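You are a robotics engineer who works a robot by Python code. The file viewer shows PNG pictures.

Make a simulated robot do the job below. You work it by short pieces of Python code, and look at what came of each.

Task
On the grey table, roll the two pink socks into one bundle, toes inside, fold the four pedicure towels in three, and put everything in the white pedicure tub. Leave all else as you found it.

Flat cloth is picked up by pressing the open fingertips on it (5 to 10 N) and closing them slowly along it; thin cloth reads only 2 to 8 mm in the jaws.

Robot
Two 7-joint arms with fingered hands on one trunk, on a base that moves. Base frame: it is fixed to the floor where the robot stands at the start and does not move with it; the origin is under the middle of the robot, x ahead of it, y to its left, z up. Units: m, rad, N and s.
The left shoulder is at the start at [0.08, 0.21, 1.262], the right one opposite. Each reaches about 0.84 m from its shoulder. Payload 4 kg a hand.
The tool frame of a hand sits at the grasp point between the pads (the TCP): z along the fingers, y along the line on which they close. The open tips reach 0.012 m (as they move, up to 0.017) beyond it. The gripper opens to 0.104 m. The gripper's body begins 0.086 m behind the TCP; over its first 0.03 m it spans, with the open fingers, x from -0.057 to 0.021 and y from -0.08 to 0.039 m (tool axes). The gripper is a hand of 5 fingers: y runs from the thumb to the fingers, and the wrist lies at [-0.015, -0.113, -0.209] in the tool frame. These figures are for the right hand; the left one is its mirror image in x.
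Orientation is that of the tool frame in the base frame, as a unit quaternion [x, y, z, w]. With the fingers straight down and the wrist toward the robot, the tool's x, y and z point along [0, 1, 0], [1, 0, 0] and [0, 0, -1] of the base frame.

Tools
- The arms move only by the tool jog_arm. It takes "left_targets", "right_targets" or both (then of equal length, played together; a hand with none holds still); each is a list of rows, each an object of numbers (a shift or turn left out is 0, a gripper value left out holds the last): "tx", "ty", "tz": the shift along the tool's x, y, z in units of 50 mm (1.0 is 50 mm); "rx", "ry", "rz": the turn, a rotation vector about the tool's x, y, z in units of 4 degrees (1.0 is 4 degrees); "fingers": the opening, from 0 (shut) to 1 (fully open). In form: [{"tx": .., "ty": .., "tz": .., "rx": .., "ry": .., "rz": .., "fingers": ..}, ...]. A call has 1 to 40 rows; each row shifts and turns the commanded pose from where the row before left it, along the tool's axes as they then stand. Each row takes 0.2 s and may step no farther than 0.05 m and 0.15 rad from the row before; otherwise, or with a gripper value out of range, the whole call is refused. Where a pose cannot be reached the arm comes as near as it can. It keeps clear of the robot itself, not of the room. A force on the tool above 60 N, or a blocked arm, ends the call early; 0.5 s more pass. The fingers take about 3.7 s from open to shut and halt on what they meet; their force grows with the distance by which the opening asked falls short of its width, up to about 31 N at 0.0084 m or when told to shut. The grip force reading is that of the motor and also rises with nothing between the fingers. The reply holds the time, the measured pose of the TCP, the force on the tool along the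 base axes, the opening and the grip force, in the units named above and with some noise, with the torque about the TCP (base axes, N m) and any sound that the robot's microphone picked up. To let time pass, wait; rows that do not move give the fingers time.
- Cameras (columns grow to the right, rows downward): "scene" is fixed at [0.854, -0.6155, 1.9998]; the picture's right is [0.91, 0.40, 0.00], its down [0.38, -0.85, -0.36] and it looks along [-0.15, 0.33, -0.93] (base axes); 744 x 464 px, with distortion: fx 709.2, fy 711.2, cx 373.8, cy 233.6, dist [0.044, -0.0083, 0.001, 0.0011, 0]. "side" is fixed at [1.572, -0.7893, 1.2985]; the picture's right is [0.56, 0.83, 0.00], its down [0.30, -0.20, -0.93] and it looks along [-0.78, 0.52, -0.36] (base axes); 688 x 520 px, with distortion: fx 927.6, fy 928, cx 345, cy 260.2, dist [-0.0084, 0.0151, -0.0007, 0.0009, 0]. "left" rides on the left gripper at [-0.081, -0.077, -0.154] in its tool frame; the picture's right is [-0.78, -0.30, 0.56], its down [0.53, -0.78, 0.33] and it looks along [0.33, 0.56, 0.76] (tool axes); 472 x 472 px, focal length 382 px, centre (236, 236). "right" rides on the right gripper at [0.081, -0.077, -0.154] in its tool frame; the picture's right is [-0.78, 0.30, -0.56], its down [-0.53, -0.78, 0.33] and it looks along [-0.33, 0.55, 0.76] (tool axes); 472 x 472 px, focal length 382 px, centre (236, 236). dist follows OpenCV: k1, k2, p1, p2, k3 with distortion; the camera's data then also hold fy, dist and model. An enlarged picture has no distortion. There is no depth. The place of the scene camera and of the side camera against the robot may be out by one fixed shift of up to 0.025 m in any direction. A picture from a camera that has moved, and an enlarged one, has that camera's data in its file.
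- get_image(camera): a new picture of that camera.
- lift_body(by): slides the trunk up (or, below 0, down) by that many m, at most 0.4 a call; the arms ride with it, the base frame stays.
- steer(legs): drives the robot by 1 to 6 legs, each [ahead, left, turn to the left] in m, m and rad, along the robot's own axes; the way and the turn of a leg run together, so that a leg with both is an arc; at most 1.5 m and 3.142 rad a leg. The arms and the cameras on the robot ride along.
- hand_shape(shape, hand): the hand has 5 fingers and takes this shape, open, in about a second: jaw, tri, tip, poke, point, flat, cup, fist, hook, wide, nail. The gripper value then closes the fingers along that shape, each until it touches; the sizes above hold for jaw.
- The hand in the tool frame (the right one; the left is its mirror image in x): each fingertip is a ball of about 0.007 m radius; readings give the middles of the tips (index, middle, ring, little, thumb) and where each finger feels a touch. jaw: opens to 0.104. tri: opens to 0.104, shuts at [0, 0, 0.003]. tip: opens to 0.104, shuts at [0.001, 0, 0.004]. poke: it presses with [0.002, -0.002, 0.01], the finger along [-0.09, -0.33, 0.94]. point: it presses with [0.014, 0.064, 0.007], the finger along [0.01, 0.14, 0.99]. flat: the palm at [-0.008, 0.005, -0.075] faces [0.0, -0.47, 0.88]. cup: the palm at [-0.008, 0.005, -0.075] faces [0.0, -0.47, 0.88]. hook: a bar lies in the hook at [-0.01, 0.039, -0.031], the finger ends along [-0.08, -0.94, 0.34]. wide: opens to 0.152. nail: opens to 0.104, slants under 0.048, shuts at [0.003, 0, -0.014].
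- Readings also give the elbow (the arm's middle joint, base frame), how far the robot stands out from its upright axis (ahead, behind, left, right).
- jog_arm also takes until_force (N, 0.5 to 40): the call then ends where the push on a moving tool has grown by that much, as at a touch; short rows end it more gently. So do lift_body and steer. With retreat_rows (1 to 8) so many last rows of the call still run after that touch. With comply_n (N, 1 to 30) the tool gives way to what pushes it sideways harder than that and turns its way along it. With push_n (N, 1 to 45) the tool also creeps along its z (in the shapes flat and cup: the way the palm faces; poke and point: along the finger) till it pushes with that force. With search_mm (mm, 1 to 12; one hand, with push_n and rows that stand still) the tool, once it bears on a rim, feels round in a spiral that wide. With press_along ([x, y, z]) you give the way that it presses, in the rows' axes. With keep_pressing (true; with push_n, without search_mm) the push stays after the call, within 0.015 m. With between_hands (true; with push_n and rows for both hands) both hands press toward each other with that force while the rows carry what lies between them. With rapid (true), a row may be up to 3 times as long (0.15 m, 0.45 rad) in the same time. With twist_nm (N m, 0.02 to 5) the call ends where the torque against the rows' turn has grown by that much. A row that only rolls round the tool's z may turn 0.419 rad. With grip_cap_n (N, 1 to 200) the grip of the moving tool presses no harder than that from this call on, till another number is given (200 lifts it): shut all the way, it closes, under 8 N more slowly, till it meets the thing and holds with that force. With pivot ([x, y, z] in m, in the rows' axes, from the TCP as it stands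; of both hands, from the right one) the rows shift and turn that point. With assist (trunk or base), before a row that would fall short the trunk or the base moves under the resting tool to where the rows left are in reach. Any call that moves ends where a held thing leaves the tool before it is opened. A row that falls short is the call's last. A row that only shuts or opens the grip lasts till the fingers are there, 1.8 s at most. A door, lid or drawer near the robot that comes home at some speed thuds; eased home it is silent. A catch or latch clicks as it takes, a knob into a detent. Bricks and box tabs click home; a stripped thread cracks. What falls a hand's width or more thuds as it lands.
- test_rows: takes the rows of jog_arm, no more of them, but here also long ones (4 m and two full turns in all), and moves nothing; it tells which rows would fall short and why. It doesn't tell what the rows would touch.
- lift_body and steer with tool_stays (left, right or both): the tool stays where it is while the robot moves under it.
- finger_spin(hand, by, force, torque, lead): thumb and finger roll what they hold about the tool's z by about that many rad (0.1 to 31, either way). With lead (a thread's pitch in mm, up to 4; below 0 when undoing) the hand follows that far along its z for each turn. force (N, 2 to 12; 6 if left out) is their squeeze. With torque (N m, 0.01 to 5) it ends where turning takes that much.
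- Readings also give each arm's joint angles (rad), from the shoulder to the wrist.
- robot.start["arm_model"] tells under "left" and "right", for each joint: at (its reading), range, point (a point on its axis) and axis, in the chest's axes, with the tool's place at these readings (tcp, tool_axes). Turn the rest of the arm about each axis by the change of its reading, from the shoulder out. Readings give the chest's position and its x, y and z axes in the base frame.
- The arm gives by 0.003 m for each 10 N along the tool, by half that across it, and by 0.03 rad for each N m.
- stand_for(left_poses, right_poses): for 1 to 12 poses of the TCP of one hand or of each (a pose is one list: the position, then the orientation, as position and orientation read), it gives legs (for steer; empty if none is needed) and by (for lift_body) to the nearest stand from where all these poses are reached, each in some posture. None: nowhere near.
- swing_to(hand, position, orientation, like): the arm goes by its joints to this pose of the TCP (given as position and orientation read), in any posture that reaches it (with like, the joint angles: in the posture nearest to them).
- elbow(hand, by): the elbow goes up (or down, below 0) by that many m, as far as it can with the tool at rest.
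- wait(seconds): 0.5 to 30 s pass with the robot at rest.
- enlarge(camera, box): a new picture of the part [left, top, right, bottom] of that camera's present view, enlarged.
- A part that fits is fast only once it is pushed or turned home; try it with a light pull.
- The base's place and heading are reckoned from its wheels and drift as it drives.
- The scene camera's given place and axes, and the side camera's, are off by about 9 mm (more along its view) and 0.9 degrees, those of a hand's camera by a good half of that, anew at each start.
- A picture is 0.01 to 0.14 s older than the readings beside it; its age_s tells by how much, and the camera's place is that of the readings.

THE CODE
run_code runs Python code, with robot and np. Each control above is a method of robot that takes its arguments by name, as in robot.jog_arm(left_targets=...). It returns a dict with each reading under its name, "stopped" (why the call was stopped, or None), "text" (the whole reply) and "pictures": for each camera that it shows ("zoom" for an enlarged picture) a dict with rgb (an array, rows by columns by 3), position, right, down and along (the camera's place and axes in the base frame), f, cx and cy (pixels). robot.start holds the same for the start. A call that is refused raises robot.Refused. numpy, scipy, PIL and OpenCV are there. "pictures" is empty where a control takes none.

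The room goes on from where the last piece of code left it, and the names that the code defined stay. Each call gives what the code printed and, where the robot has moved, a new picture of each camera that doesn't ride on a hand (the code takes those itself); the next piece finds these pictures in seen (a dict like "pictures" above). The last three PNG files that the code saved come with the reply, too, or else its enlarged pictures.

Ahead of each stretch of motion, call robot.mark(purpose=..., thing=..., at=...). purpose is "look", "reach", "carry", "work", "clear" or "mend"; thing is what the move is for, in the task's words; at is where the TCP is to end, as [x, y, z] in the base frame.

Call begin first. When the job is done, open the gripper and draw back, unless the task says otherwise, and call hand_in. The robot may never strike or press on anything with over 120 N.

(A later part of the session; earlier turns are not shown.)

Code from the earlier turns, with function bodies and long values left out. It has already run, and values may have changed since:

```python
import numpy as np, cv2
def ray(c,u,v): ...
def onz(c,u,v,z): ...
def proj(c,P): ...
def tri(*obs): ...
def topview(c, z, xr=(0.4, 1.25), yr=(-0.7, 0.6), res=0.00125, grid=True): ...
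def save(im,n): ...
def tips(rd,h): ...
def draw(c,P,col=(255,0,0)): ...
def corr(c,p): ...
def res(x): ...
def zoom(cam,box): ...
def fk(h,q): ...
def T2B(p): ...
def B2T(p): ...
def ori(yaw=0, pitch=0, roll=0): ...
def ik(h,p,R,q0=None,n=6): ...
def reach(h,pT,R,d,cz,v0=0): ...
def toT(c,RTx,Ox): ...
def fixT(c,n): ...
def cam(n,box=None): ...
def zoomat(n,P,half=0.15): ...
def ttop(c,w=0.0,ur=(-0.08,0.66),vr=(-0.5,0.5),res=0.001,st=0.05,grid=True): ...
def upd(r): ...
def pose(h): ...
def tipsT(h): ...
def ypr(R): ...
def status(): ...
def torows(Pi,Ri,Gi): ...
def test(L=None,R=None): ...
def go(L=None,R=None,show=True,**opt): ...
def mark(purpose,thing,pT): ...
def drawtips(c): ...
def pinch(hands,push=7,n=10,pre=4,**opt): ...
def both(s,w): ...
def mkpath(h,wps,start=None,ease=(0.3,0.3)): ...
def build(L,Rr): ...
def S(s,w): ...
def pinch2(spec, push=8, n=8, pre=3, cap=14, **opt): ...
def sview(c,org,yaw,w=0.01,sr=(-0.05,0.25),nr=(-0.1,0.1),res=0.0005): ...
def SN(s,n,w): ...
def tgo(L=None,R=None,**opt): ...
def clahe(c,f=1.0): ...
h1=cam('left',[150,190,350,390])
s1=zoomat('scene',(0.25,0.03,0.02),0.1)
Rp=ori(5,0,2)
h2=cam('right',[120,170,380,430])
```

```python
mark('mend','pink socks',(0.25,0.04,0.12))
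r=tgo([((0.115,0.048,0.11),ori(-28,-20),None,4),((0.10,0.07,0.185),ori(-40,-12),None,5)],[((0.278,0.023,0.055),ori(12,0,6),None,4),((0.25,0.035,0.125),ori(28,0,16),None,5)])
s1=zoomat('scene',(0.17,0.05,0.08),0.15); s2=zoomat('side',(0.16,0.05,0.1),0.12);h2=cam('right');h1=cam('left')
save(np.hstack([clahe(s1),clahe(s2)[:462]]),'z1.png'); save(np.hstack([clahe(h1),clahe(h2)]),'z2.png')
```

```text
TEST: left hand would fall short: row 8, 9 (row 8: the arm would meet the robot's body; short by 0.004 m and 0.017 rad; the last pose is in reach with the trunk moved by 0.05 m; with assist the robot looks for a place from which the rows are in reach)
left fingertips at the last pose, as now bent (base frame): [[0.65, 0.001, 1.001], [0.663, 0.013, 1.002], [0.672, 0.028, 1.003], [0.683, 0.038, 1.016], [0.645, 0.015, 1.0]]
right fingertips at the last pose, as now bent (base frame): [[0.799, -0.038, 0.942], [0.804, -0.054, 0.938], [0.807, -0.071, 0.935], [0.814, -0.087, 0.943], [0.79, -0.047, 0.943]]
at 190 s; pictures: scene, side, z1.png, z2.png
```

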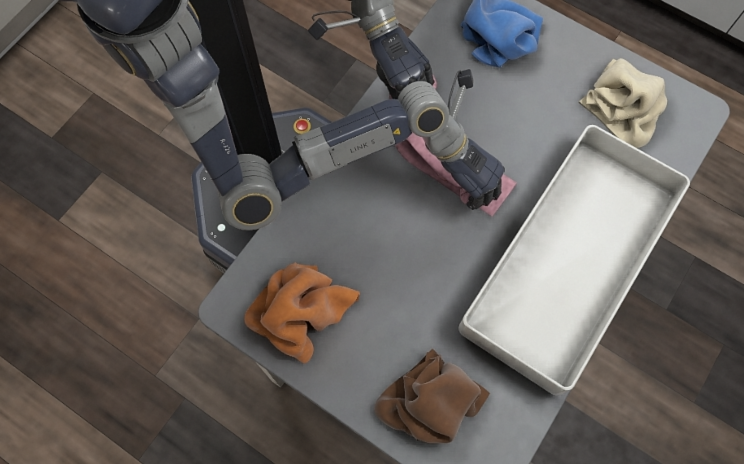

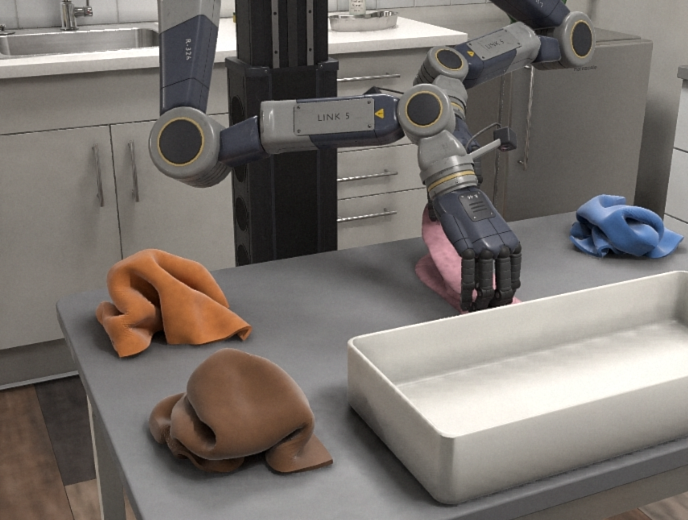

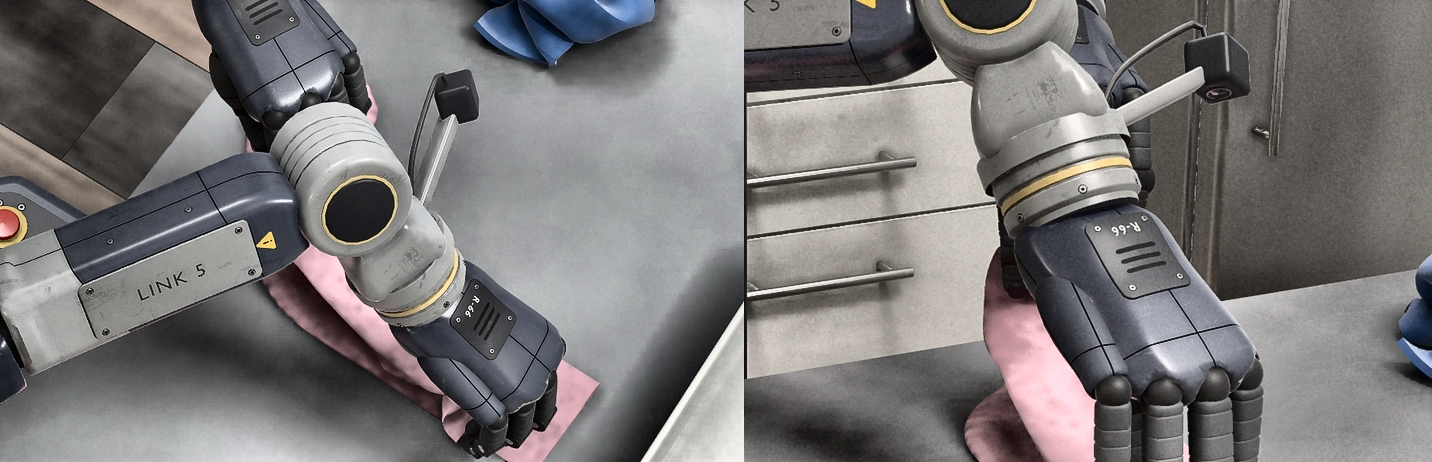

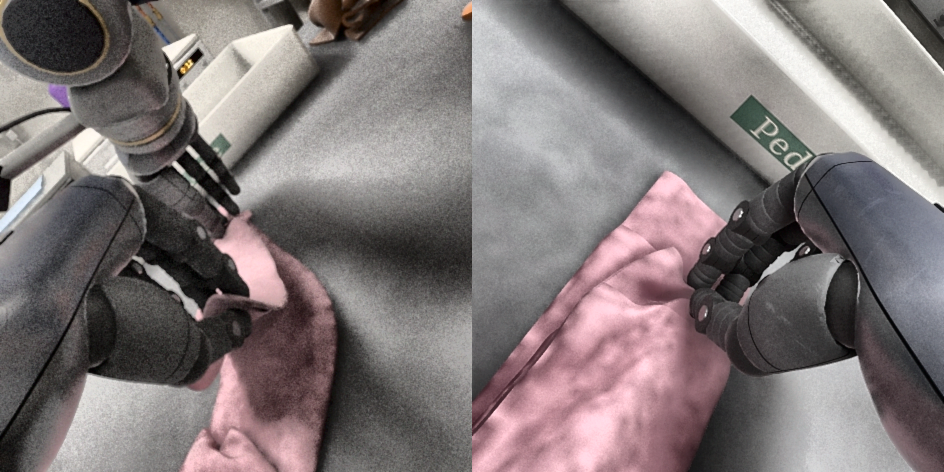

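```python
mark('mend','pink socks',(0.28,0.023,0.118))
r=upd(robot.lift_body(by=0.10)); status()
s2=zoomat('side',(0.16,0.05,0.1),0.12);h2=cam('right');h1=cam('left')
save(np.hstack([clahe(h1),clahe(h2),clahe(s2)[:472]]),'z2.png')
```

```text
t 192.1 stopped None
left p [0.1056 0.0506 0.1745] ypr [-25.  -21.9   0. ] F [-0.7 -0.7 -1.2] w 0.0034 gf 12.1 tipw [0.1743 0.1748 0.1747 0.1873 0.1707] q [-1.47 -0.79  0.28  2.21 -0.76 -0.85  1.24]
right p [0.2826 0.023  0.1175] ypr [4.8 0.1 1.9] F [-1.2 -1.5  0.8] w 0.0071 gf 12.1 tipw [0.1145 0.1134 0.1164 0.1283 0.1175] q [ 0.16  0.5  -1.13  1.46 -0.04 -1.25  0.95]
at 192 s; pictures: scene, side, z2.png
```

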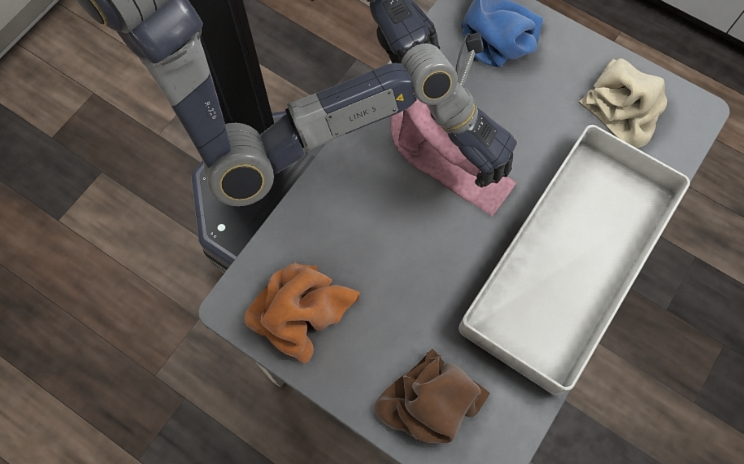

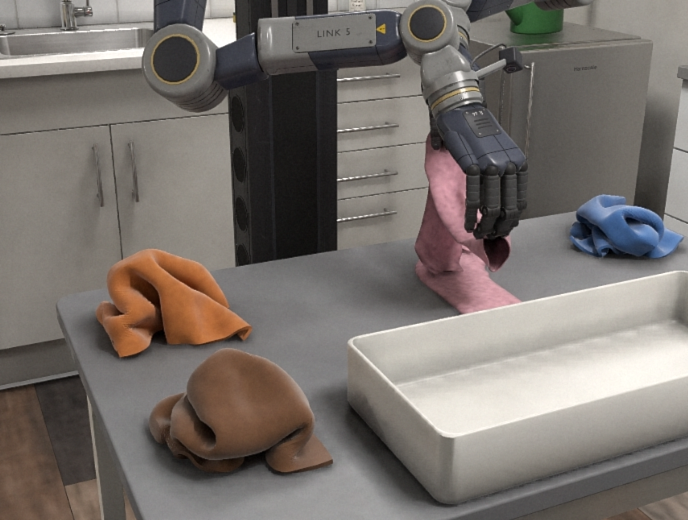

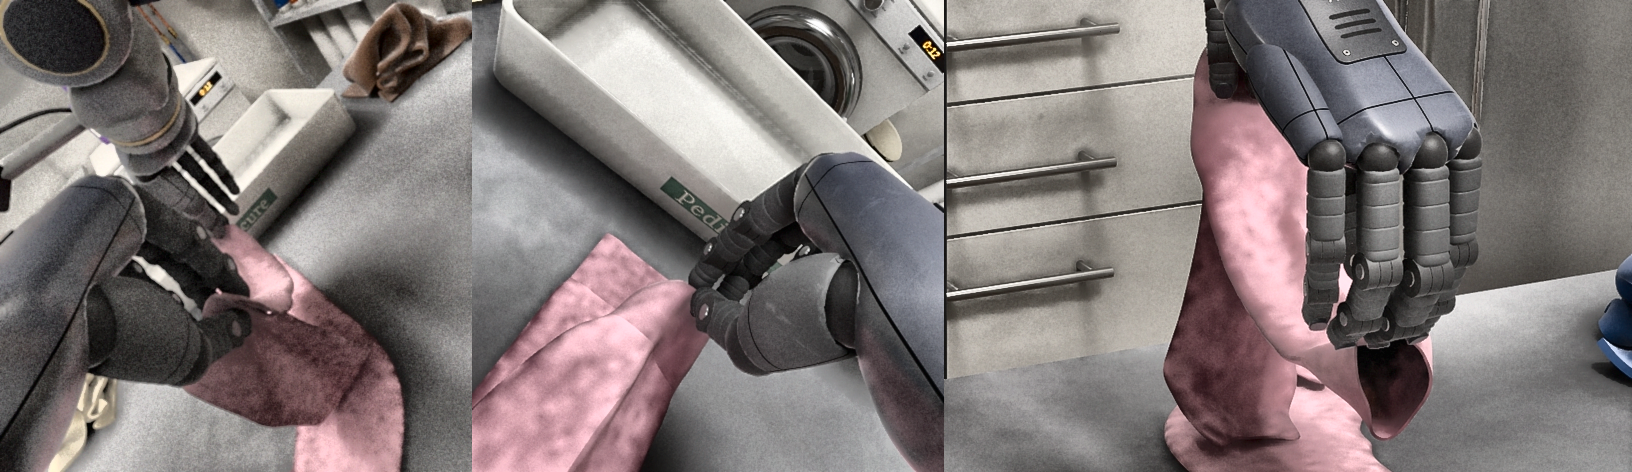

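```python
mark('mend','pink socks',(0.143,0.037,0.035))
L=[((0.085,0.09,0.215),ori(-35,-12),None,4),((0.02,0.185,0.215),ori(-50,-5),None,5),((0.004,0.205,0.20),ori(-52,0),None,3),((0.03,0.175,0.178),ori(-52,4),None,3),((0.085,0.105,0.135),ori(-48,4),None,4),((0.125,0.055,0.08),ori(-40,0),None,4)]
Rr=[((0.25,0.045,0.16),ori(20,0,10),None,4),((0.175,0.11,0.17),ori(38,0,20),None,5),((0.16,0.125,0.16),ori(40,0,22),None,3),((0.185,0.10,0.145),ori(38,0,20),None,3),((0.25,0.055,0.11),ori(25,-5,12),None,4),((0.297,0.03,0.07),ori(12,-12,5),None,4)]
r=tgo(L,Rr)
if r:
  s2=zoomat('side',(0.13,0.08,0.05),0.12);h2=cam('right');h1=cam('left')
  save(np.hstack([clahe(h1),clahe(h2),clahe(s2)[:472]]),'z2.png')
```

```text
["left joints allow a turn about the tool's z of: [1.571, -1.745]", "right joints allow a turn about the tool's z of: [2.443, -0.873]"]
t 197.2 stopped None
left p [0.125  0.054  0.0805] ypr [-40.   -0.1  -0. ] F [ 0.8 -1.3  3.2] w 0.0034 gf 12.1 tipw [0.0769 0.0772 0.0797 0.0922 0.0787] q [-0.82 -0.38  0.32  1.92  0.25 -0.93 -0.22]
right p [0.2964 0.0301 0.0709] ypr [ 12.  -11.9   5.2] F [-0.9 -0.2  0.6] w 0.0071 gf 11.9 tipw [0.0703 0.0679 0.0694 0.0806 0.0707] q [ 0.25  0.28 -1.09  1.36 -0.29 -0.78  0.86]
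at 197 s; pictures: scene, side, z2.png
```

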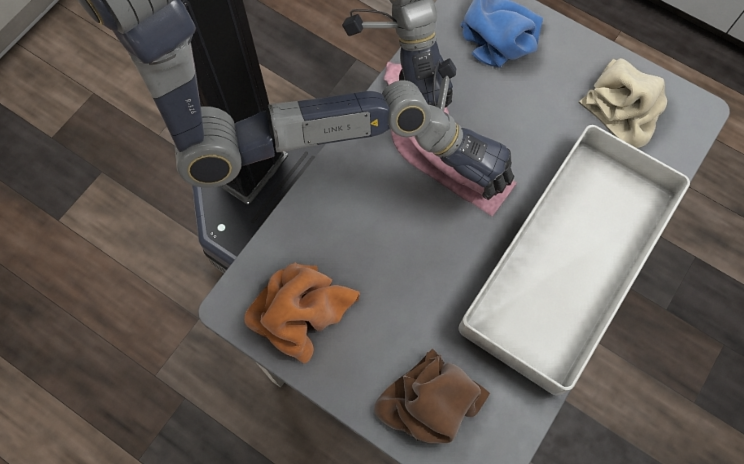

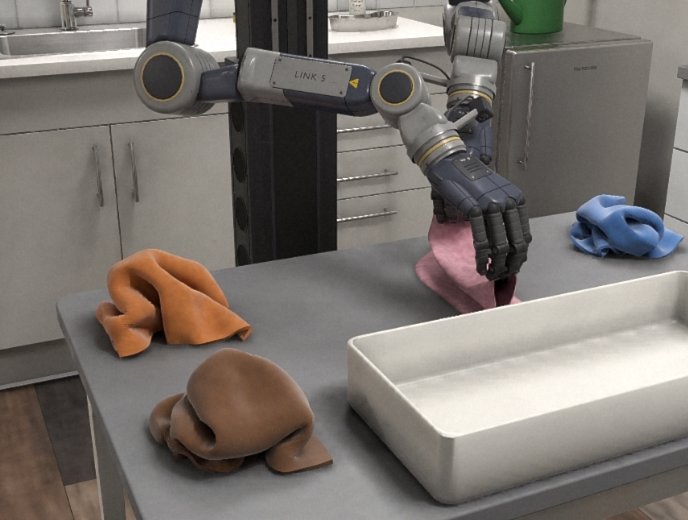

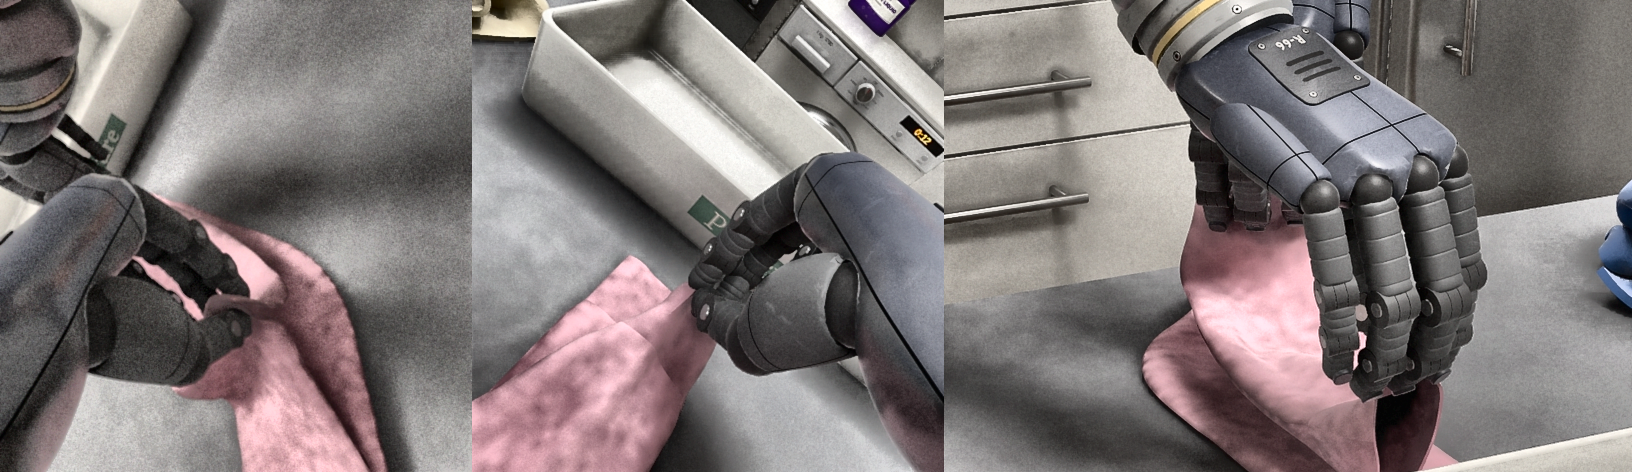

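```python
mark('carry','pink socks',(0.335,0.02,0.025))
L=[((0.136,0.036,0.03),ori(-36,0),None,5),((0.136,0.036,0.028),None,0.3,5),((0.13,0.042,0.075),ori(-40,-4),0.36,4),((0.06,0.145,0.085),ori(-53,-8),0.4,8)]
Rr=[((0.318,0.022,0.04),ori(3,-18,2),None,5),((0.32,0.021,0.036),None,None,5),((0.338,0.019,0.026),ori(0,-20,0),None,4),((0.338,0.019,0.026),None,0.2,4),((0.325,0.0,0.075),ori(0,-14,0),0.3,4),((0.22,-0.22,0.15),ori(0,-2,0),0.4,8)]
r=tgo(L,Rr)
if r:
  s1=zoomat('scene',(0.19,0.08,0.02),0.19); s2=zoomat('side',(0.13,0.08,0.03),0.09);h1=cam('left')
  save(np.hstack([clahe(h1),clahe(s2)[:472]]),'z2.png'); save(ttop(s1,0.012,(-0.03,0.4),(-0.08,0.26),0.0007,0.05),'top.png')
```

```text
TEST: right hand would fall short: row 13 (row 13: the arm would meet the other arm; short by 0.004 m and 0.017 rad; another posture of the arm reaches the last pose; with assist the robot looks for a place from which the rows are in reach)
left fingertips at the last pose, as now bent (base frame): [[0.621, 0.084, 0.9], [0.635, 0.092, 0.901], [0.648, 0.104, 0.903], [0.662, 0.111, 0.916], [0.618, 0.099, 0.9]]
right fingertips at the last pose, as now bent (base frame): [[0.731, -0.289, 0.965], [0.726, -0.305, 0.965], [0.722, -0.322, 0.968], [0.721, -0.337, 0.98], [0.719, -0.293, 0.968]]
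at 197 s; pictures: scene, side
```

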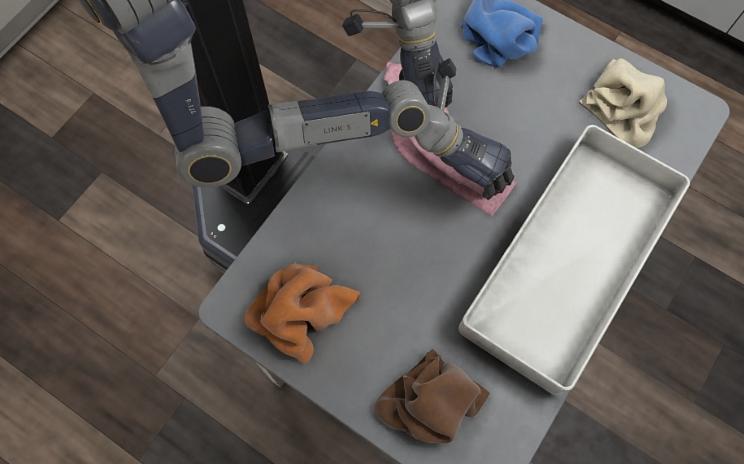

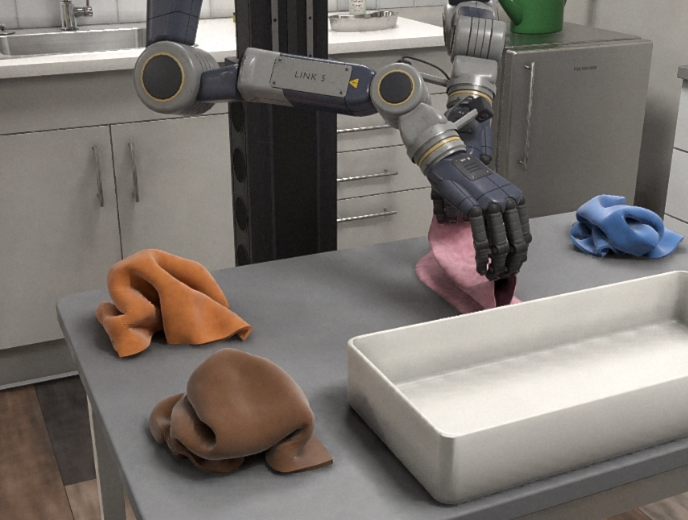

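```python
L=[((0.136,0.036,0.03),ori(-38,-4),None,5),((0.136,0.036,0.028),None,0.3,5),((0.122,0.052,0.075),ori(-44,-10),0.36,4),((0.06,0.145,0.085),ori(-53,-8),0.4,8)]
Rr=[((0.318,0.022,0.04),ori(14,-10,8),None,5),((0.32,0.021,0.036),None,None,5),((0.335,0.019,0.028),ori(14,-14,8),None,4),((0.333,0.019,0.028),None,0.2,4),((0.32,0.0,0.075),ori(10,-10,5),0.3,4),((0.22,-0.22,0.15),ori(0,-2,0),0.4,8)]
r=tgo(L,Rr)
if r:
  s1=zoomat('scene',(0.19,0.08,0.02),0.19); s2=zoomat('side',(0.13,0.08,0.03),0.09);h1=cam('left')
  save(np.hstack([clahe(h1),clahe(s2)[:472]]),'z2.png'); save(ttop(s1,0.012,(-0.03,0.4),(-0.08,0.26),0.0007,0.05),'top.png')
```

```text
["left joints allow a turn about the tool's z of: [1.92, -1.047]", "right joints allow a turn about the tool's z of: [1.396, -3.84]"]
t 204.3 stopped None
left p [0.0597 0.1459 0.085 ] ypr [-53.   -8.2   0.1] F [ 0.  -0.9  0.6] w 0.0418 gf 0.1 tipw [0.0849 0.0851 0.0891 0.1015 0.0783] q [-1.19 -1.01  0.52  1.98  1.04 -0.37 -0.71]
right p [ 0.2196 -0.2202  0.1503] ypr [-0.3 -2.3  0.3] F [-0.6 -0.7  2. ] w 0.0408 gf 0.0 tipw [0.1475 0.1476 0.1502 0.1639 0.1458] q [ 0.9  -0.19 -0.72  2.    0.02 -1.18 -0.23]
at 204 s; pictures: scene, side, z2.png, top.png
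```

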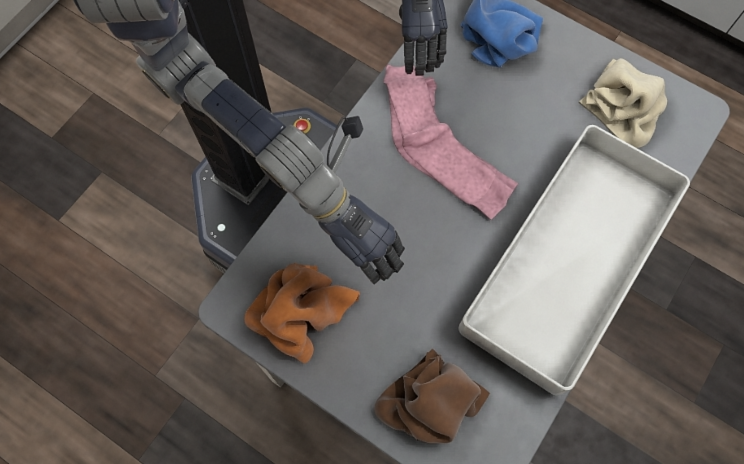

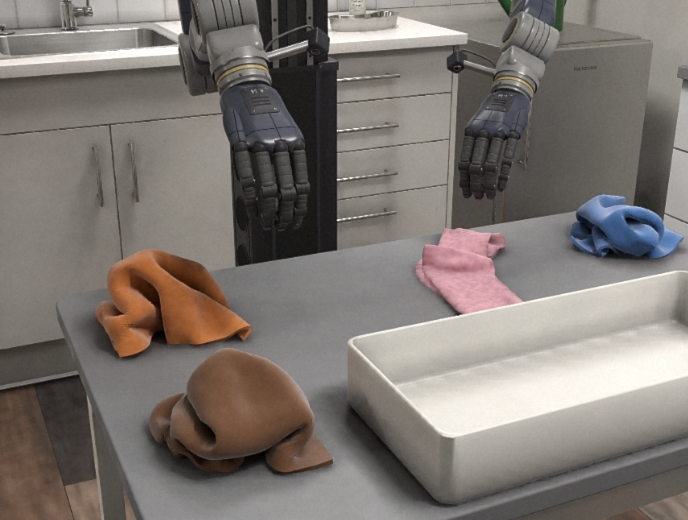

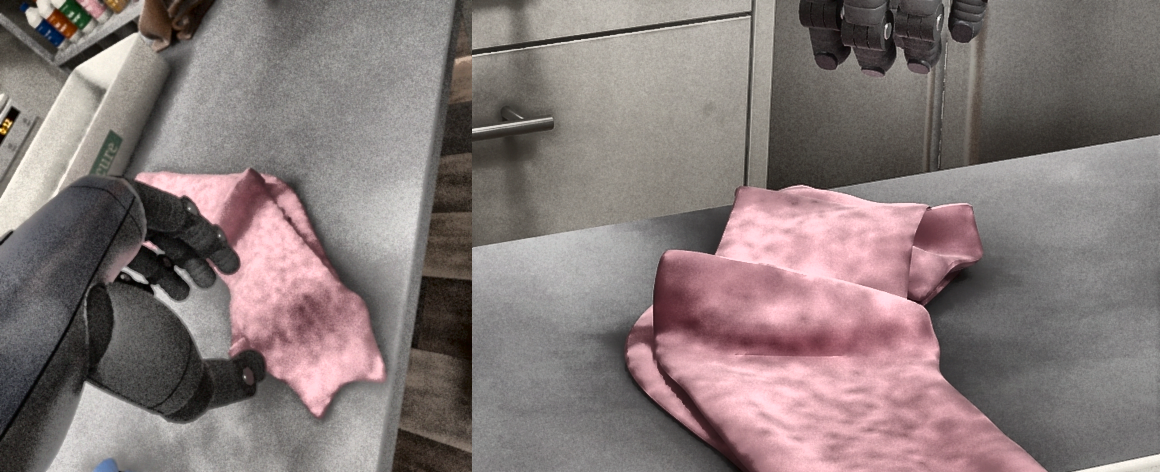

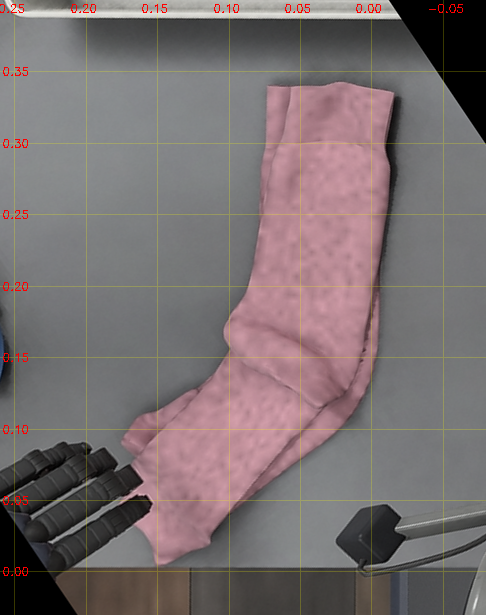

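```python
print([onz(h1,x,y,0.006) for x,y in[(340,385),(318,417),(385,378)]])
YW=-52; d=np.array([np.cos(np.radians(YW)),np.sin(np.radians(YW)),0]); nn=np.array([-d[1],d[0],0])
toe=onz(h1,340,385,0.006); toe[2]=0; print(toe)
mark('work','pink socks',SN(0.013,0,0.0145))
r=tgo([(SN(0.012,0,0.05),ori(YW,-15),0.38,4),(SN(0.012,0,0.0205),ori(YW,-15),0.38,4),(SN(0.014,0,0.0142),ori(YW,-4),0.05,7),(None,None,0.0,2),(None,None,0.0,1)],None,grip_cap_n=12)
h1=cam('left',[130,190,400,460]); s2=zoomat('side',(0.05,0.14,0.02),0.06)
save(np.hstack([clahe(h1),clahe(s2)[:472]]),'z2.png')
```

```text
[array([0.0365, 0.1636, 0.006 ]), array([0.0456, 0.1838, 0.006 ]), array([0.0125, 0.1537, 0.006 ])]
[0.0365 0.1636 0.    ]
['left_mean force: [0.36, -0.15, 3.45]', 'right_mean force: [-0.68, -1.19, 0.0]', "left joints allow a turn about the tool's z of: [0.175, -1.047]"]
t 208.7 stopped None
left p [0.0452 0.1527 0.0151] ypr [-52.   -3.9  -0. ] F [0.5 0.1 3.8] w 0.0065 gf 12.1 tipw [0.013  0.0118 0.0162 0.0282 0.0147] q [-1.25 -0.92  0.44  1.77  0.91 -0.27 -0.61]
right p [ 0.2197 -0.2197  0.1499] ypr [-0.3 -2.3  0.2] F [-0.6 -1.1  0.1] w 0.0408 gf 0.0 tipw [0.1471 0.1471 0.1498 0.1636 0.1454] q [ 0.9  -0.19 -0.72  2.    0.02 -1.18 -0.22]
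at 209 s; pictures: scene, side, z2.png
```

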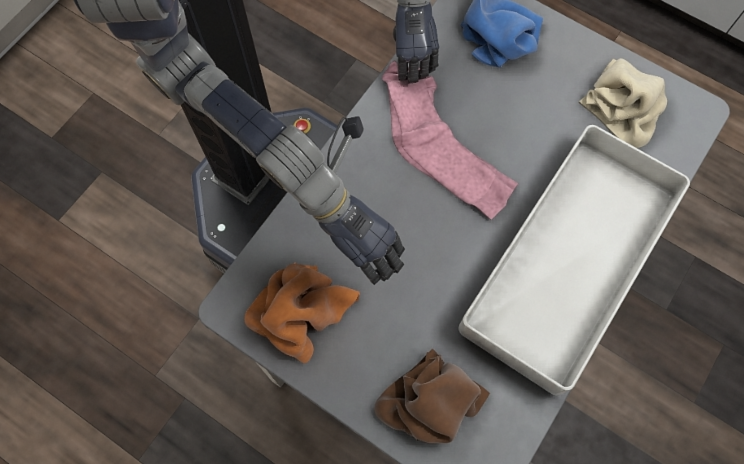

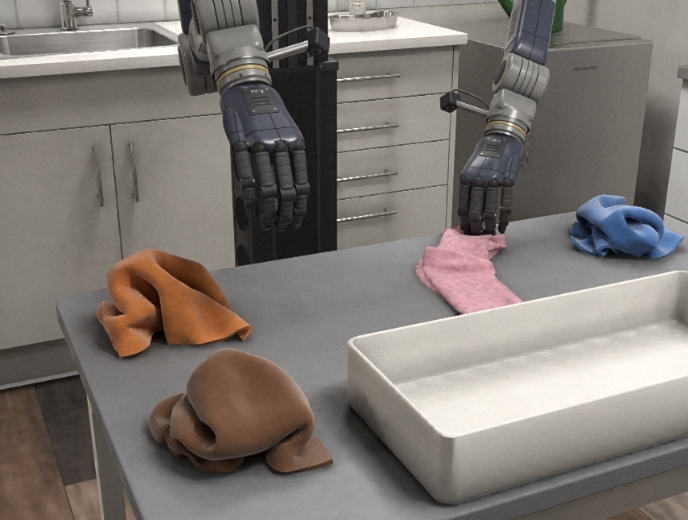

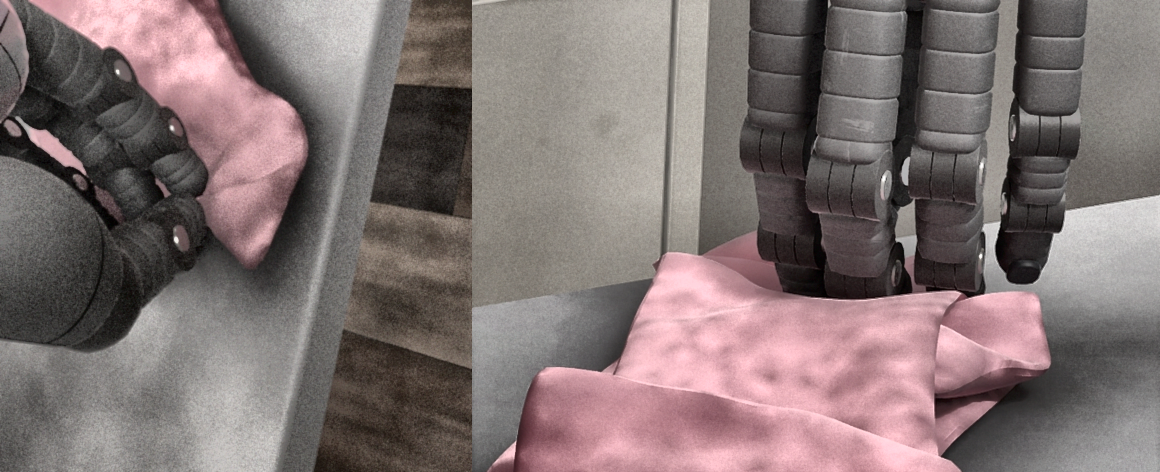

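```python
mark('work','pink socks',SN(0.072,0.012,0.04))
r=tgo([(SN(0.006,0.003,0.04),ori(YW,-6),None,3),(SN(-0.016,0.01,0.042),ori(YW,-6),None,3),(SN(0.0,0.012,0.065),ori(YW,8),None,3),(SN(0.04,0.012,0.072),ori(YW,26),None,4),(SN(0.074,0.012,0.044),ori(YW,36),None,4)],None)
h1=cam('left'); s2=zoomat('side',(0.1,0.1,0.03),0.07)
save(np.hstack([clahe(h1),clahe(s2)[:472]]),'z2.png')
```

```text
["left joints allow a turn about the tool's z of: [1.047, -3.316]"]
t 212.6 stopped None
left p [0.0914 0.1119 0.0434] ypr [-52.   36.   -0.1] F [ 0.8 -1.4  3. ] w 0.0031 gf 11.9 tipw [0.0363 0.0368 0.0418 0.0497 0.0436] q [-1.52 -0.1   1.03  1.67  0.09 -1.6  -0.41]
right p [ 0.2199 -0.2207  0.1498] ypr [-0.3 -2.2  0.3] F [-1.3 -0.4  0.9] w 0.0408 gf 0.0 tipw [0.1469 0.147  0.1496 0.1634 0.1454] q [ 0.89 -0.19 -0.72  2.    0.02 -1.19 -0.22]
at 213 s; pictures: scene, side, z2.png
```

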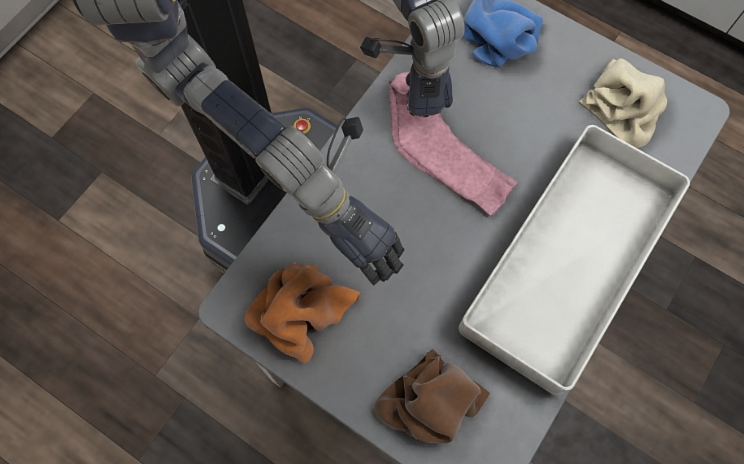

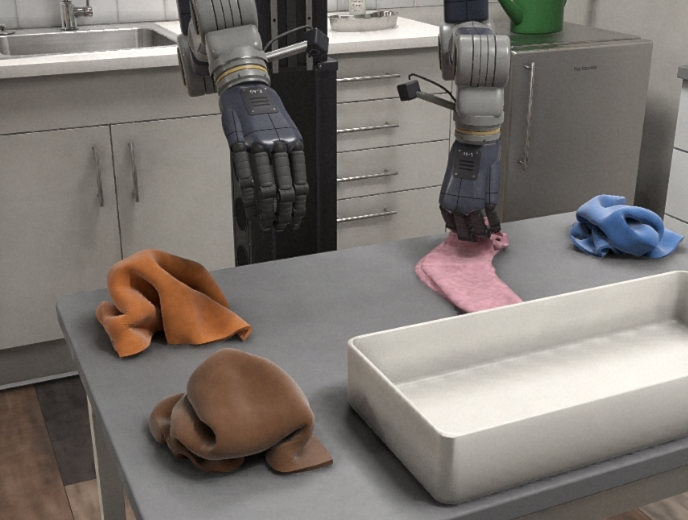

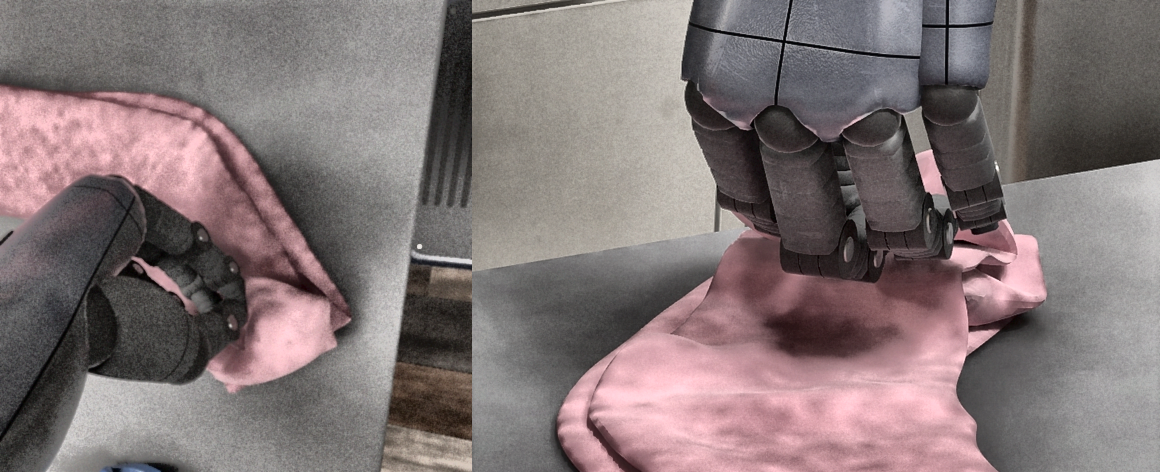

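```python
r=tgo([(SN(0.085,0.012,0.035),ori(YW,34),None,3),(SN(0.09,0.012,0.036),ori(YW,28),0.18,4),(SN(0.102,0.012,0.06),ori(YW,18),0.32,3),(SN(0.06,0.01,0.088),ori(YW,-14),0.6,6)],None)
h1=cam('left'); s2=zoomat('side',(0.08,0.12,0.03),0.06); s1=zoomat('scene',(0.1,0.1,0.02),0.1)
save(np.hstack([clahe(h1),sview(h1,toe,YW,0.025,(-0.03,0.206))[:472],clahe(s2)[:472]]),'z2.png')
```

```text
["left joints allow a turn about the tool's z of: [0.175, -1.047]"]
t 216.3 stopped None
left p [0.081  0.123  0.0878] ypr [-52.1 -13.7  -0. ] F [ 0.8 -1.3  1.4] w 0.0626 gf 0.1 tipw [0.0922 0.0928 0.0966 0.1091 0.0755] q [-1.31 -0.99  0.52  1.94  1.05 -0.22 -0.65]
right p [ 0.2199 -0.2198  0.1498] ypr [-0.3 -2.1  0.2] F [-1.5 -1.9 -0.9] w 0.0408 gf 0.1 tipw [0.1469 0.147  0.1496 0.1634 0.1454] q [ 0.9  -0.19 -0.72  2.    0.02 -1.18 -0.22]
at 216 s; pictures: scene, side, z2.png
```

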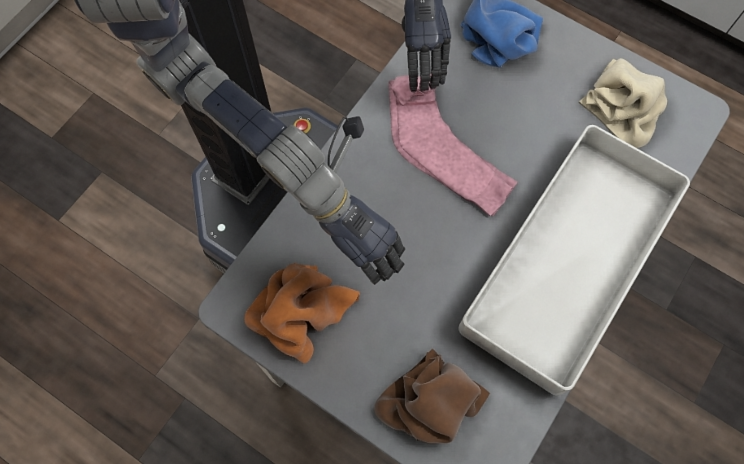

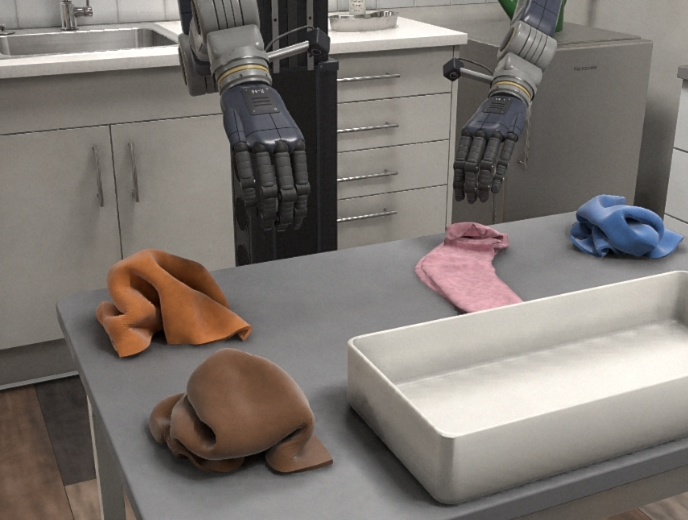

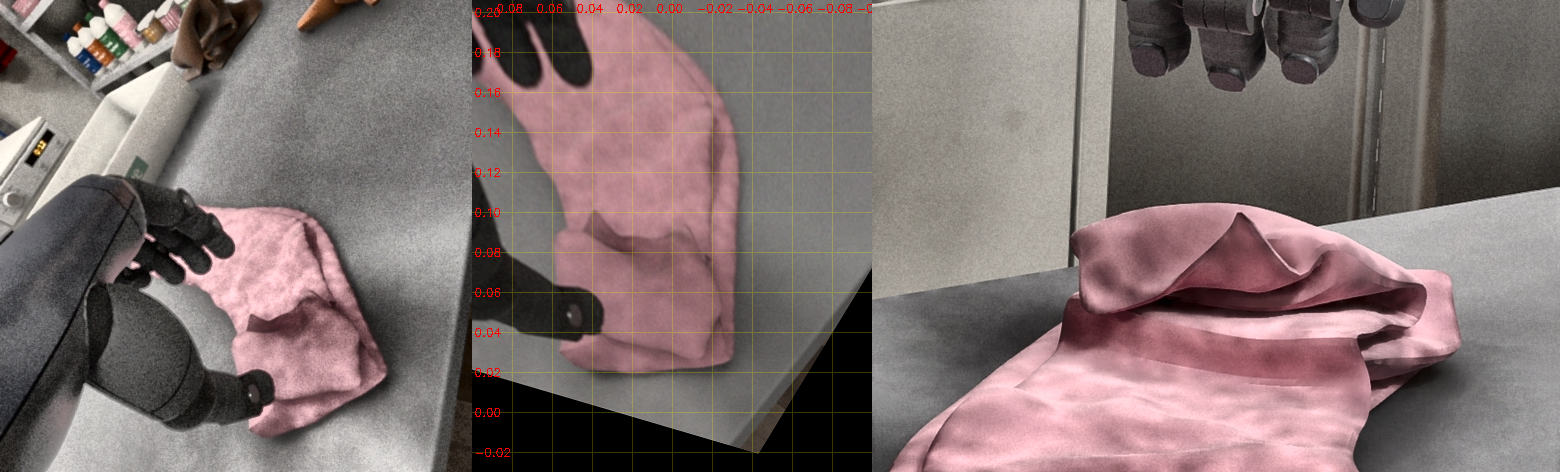

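```python
mark('work','pink socks',SN(0.052,0.01,0.02))
r=tgo([(SN(0.042,0.01,0.066),ori(YW,-26),0.56,3),(SN(0.041,0.01,0.0305),ori(YW,-26),0.56,4),(SN(0.052,0.01,0.0205),ori(YW,-26),0.08,9),(None,None,0.0,2),(None,None,0.0,1)],None,grip_cap_n=12)
h1=cam('left',[130,190,400,460]); s2=zoomat('side',(0.08,0.12,0.03),0.055); s1=zoomat('scene',(0.08,0.11,0.02),0.06)
save(np.hstack([clahe(h1)[:462],clahe(s2)[:462],clahe(s1)[:,150:600]]),'z2.png')
```

```text
['left_mean force: [-0.49, -1.09, 1.61]', 'right_mean force: [-1.54, -0.35, 0.12]', "left joints allow a turn about the tool's z of: [3.316, -1.047]"]
t 220.9 stopped None
left p [0.0771 0.1292 0.0213] ypr [-52.1 -26.1   0. ] F [-0.4 -1.2  1.7] w 0.0058 gf 11.7 tipw [0.0225 0.0232 0.0243 0.0346 0.0171] q [-1.61 -0.98  0.31  1.53  0.74  0.49 -0.19]
right p [ 0.2199 -0.2197  0.1499] ypr [-0.3 -2.1  0.2] F [-1.6 -0.7  0.1] w 0.0411 gf 0.1 tipw [0.147  0.1471 0.1497 0.1635 0.1455] q [ 0.9  -0.19 -0.72  2.    0.02 -1.18 -0.22]
at 221 s; pictures: scene, side, z2.png
```

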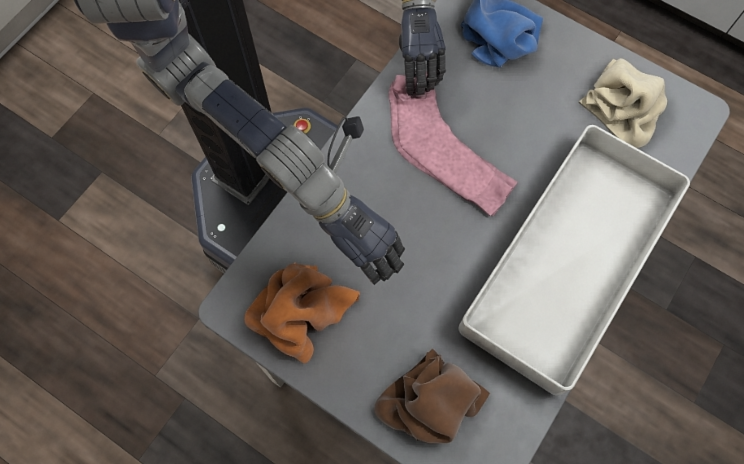

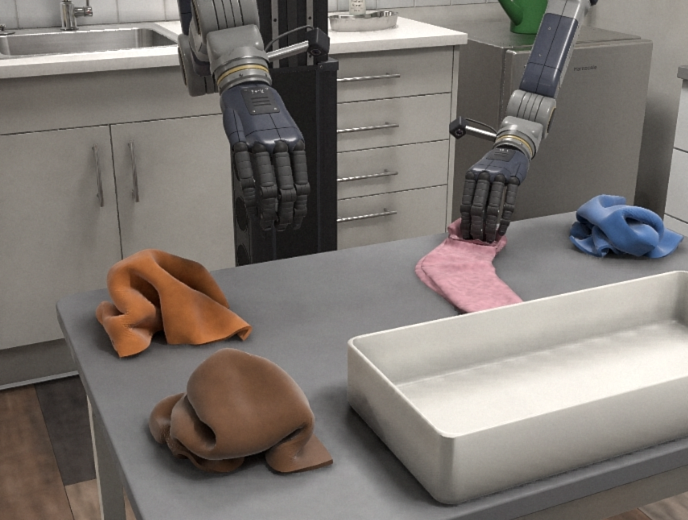

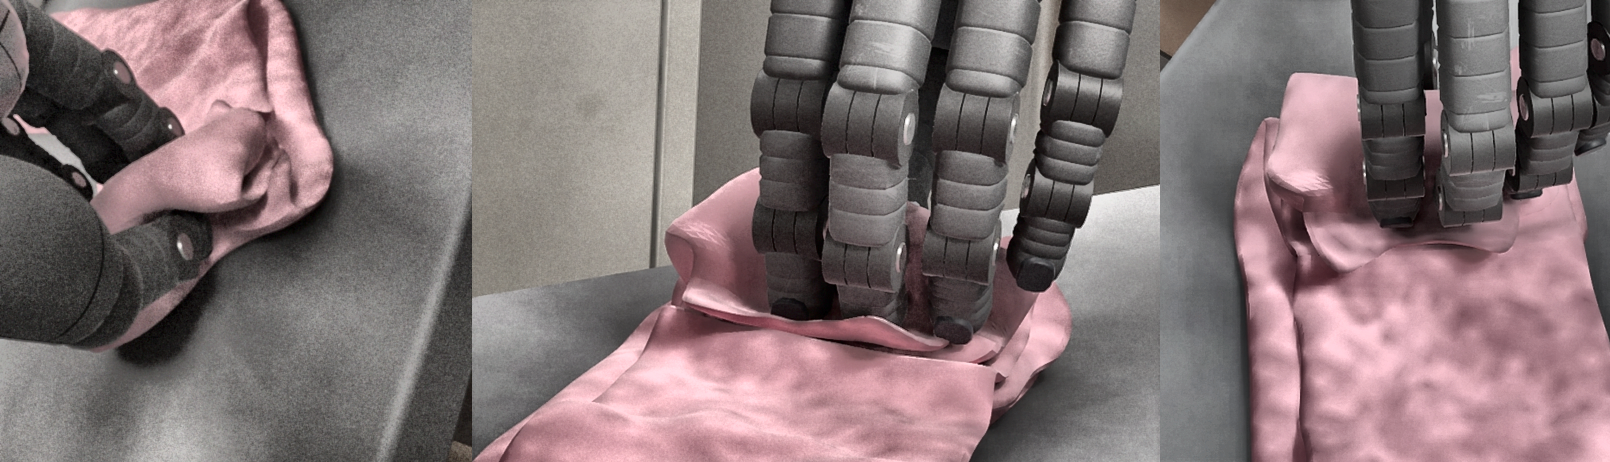

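```python
def scoop(h,org,yaw,s_th0,s_th1,n,gap0,gap1,p0,p1,wth=0.0098,steps=9):
    dd=np.array([np.cos(np.radians(yaw)),np.sin(np.radians(yaw)),0]);n_=np.array([-dd[1],dd[0],0]); W=[]
    for k in np.linspace(0,1,4):
        gap=gap0+(gap1-gap0)*k; R=ori(yaw,p0+(p1-p0)*k)
        th=org+dd*(s_th0+(s_th1-s_th0)*k)+n_*n+[0,0,wth]
        W.append((th-R.apply([0,-(gap/2+0.0072),0.003]),R,gap/0.104,steps//3))
    return W
W=scoop('left',toe,YW,0.008,0.048,0.01,0.056,0.008,-20,-32)
for w in W: print(w[0].round(4),ypr(w[1]).round(1),round(w[2],2))
mark('mend','pink socks',W[-1][0])
r=tgo([(SN(0.048,0.01,0.028),ori(YW,-22),0.2,4),(W[0][0]+[0,0,0.006],W[0][1],W[0][2],6),(W[0][0],W[0][1],W[0][2],2)]+W[1:]+[(None,None,0.0,2),(None,None,0.0,1)],None,grip_cap_n=12)
h1=cam('left',[130,190,400,460]); s2=zoomat('side',(0.08,0.12,0.03),0.055); s1=zoomat('scene',(0.08,0.11,0.02),0.06)
save(np.hstack([clahe(h1)[:462],clahe(s2)[:462],clahe(s1)[:,150:600]]),'z2.png')
```

```text
[0.0691 0.1382 0.0247] [-52. -20.  -0.] 0.54
[0.0721 0.1343 0.0236] [-52. -24.   0.] 0.38
[0.0753 0.1302 0.0215] [-52. -28.   0.] 0.23
[0.0788 0.1257 0.0183] [-52. -32.  -0.] 0.08
['left_mean force: [0.71, 0.06, 3.98]', 'right_mean force: [-1.24, -1.05, 0.82]', "left joints allow a turn about the tool's z of: [3.316, -1.222]"]
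t 227.1 stopped None
left p [0.0787 0.1244 0.0198] ypr [-51.9 -32.   -0.2] F [1.2 0.4 3.9] w 0.0017 gf 3.8 tipw [0.022  0.0197 0.021  0.0311 0.0124] q [-1.59 -0.93  0.3   1.44  0.64  0.64 -0.11]
right p [ 0.2198 -0.2197  0.1498] ypr [-0.3 -2.1  0.2] F [-1.  -1.2  0.7] w 0.0411 gf 0.0 tipw [0.1469 0.147  0.1496 0.1634 0.1454] q [ 0.89 -0.19 -0.72  2.    0.02 -1.19 -0.22]
at 227 s; pictures: scene, side, z2.png
```

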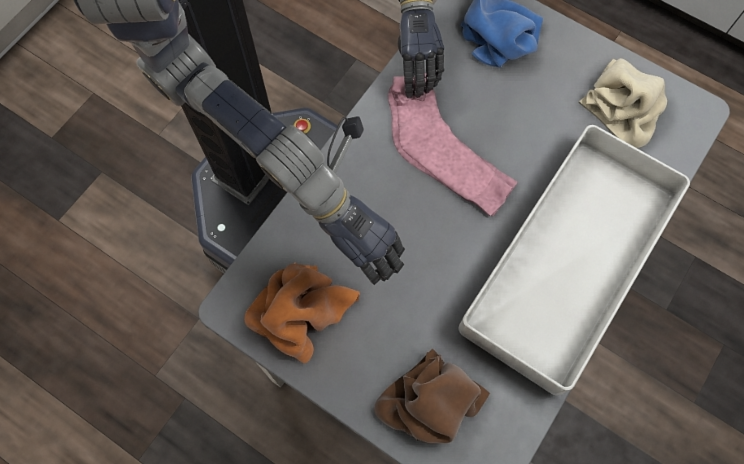

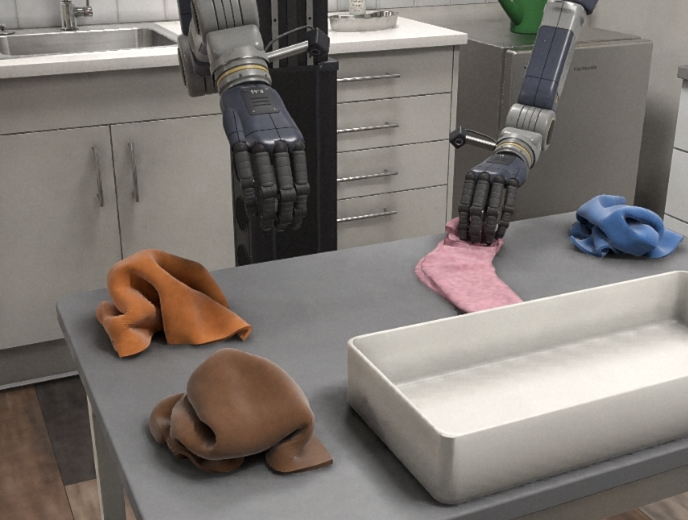

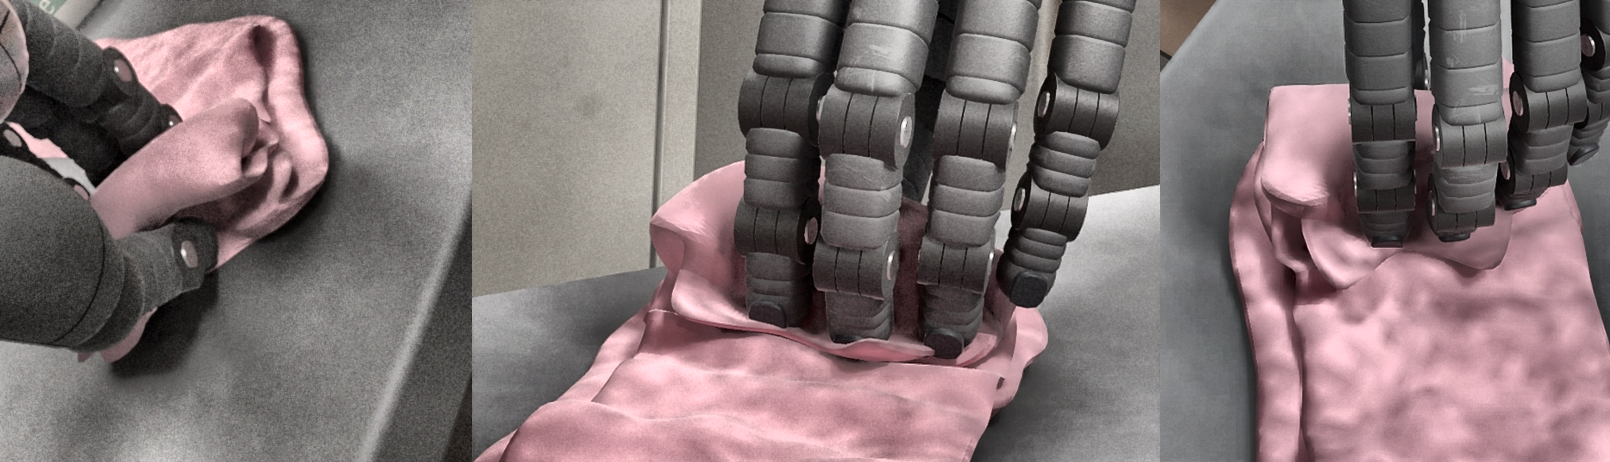

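```python
mark('work','pink socks',SN(0.07,0.011,0.05))
r=tgo([(None,None,None,2),(SN(0.066,0.01,0.048),ori(YW,-12),None,5)],None,grip_cap_n=14)
h1=cam('left',[130,190,400,460]); s2=zoomat('side',(0.08,0.12,0.035),0.055); s1=zoomat('scene',(0.08,0.11,0.02),0.06)
save(np.hstack([clahe(h1)[:462],clahe(s2)[:462],clahe(s1)[:,150:600]]),'z2.png')
```

```text
["left joints allow a turn about the tool's z of: [3.316, -1.222]", 'stopped in row 2 (left hand): the held thing left the tool; the commanded pose is now the measured one']
t 228.3 stopped stopped in row 2 (left hand): the held thing left the tool; the commanded pose is now the measured one
left p [0.0787 0.1246 0.0198] ypr [-51.9 -32.   -0.2] F [ 1.2 -0.2  2.3] w 0.002 gf 13.9 tipw [0.0217 0.0197 0.0192 0.0318 0.013 ] q [-1.59 -0.93  0.3   1.44  0.64  0.64 -0.11]
right p [ 0.2199 -0.2197  0.1499] ypr [-0.3 -2.1  0.2] F [-1.1 -1.4  0.9] w 0.0411 gf 0.1 tipw [0.147  0.1471 0.1497 0.1635 0.1455] q [ 0.89 -0.19 -0.72  2.    0.02 -1.19 -0.22]
at 228 s; pictures: scene, side, z2.png
```

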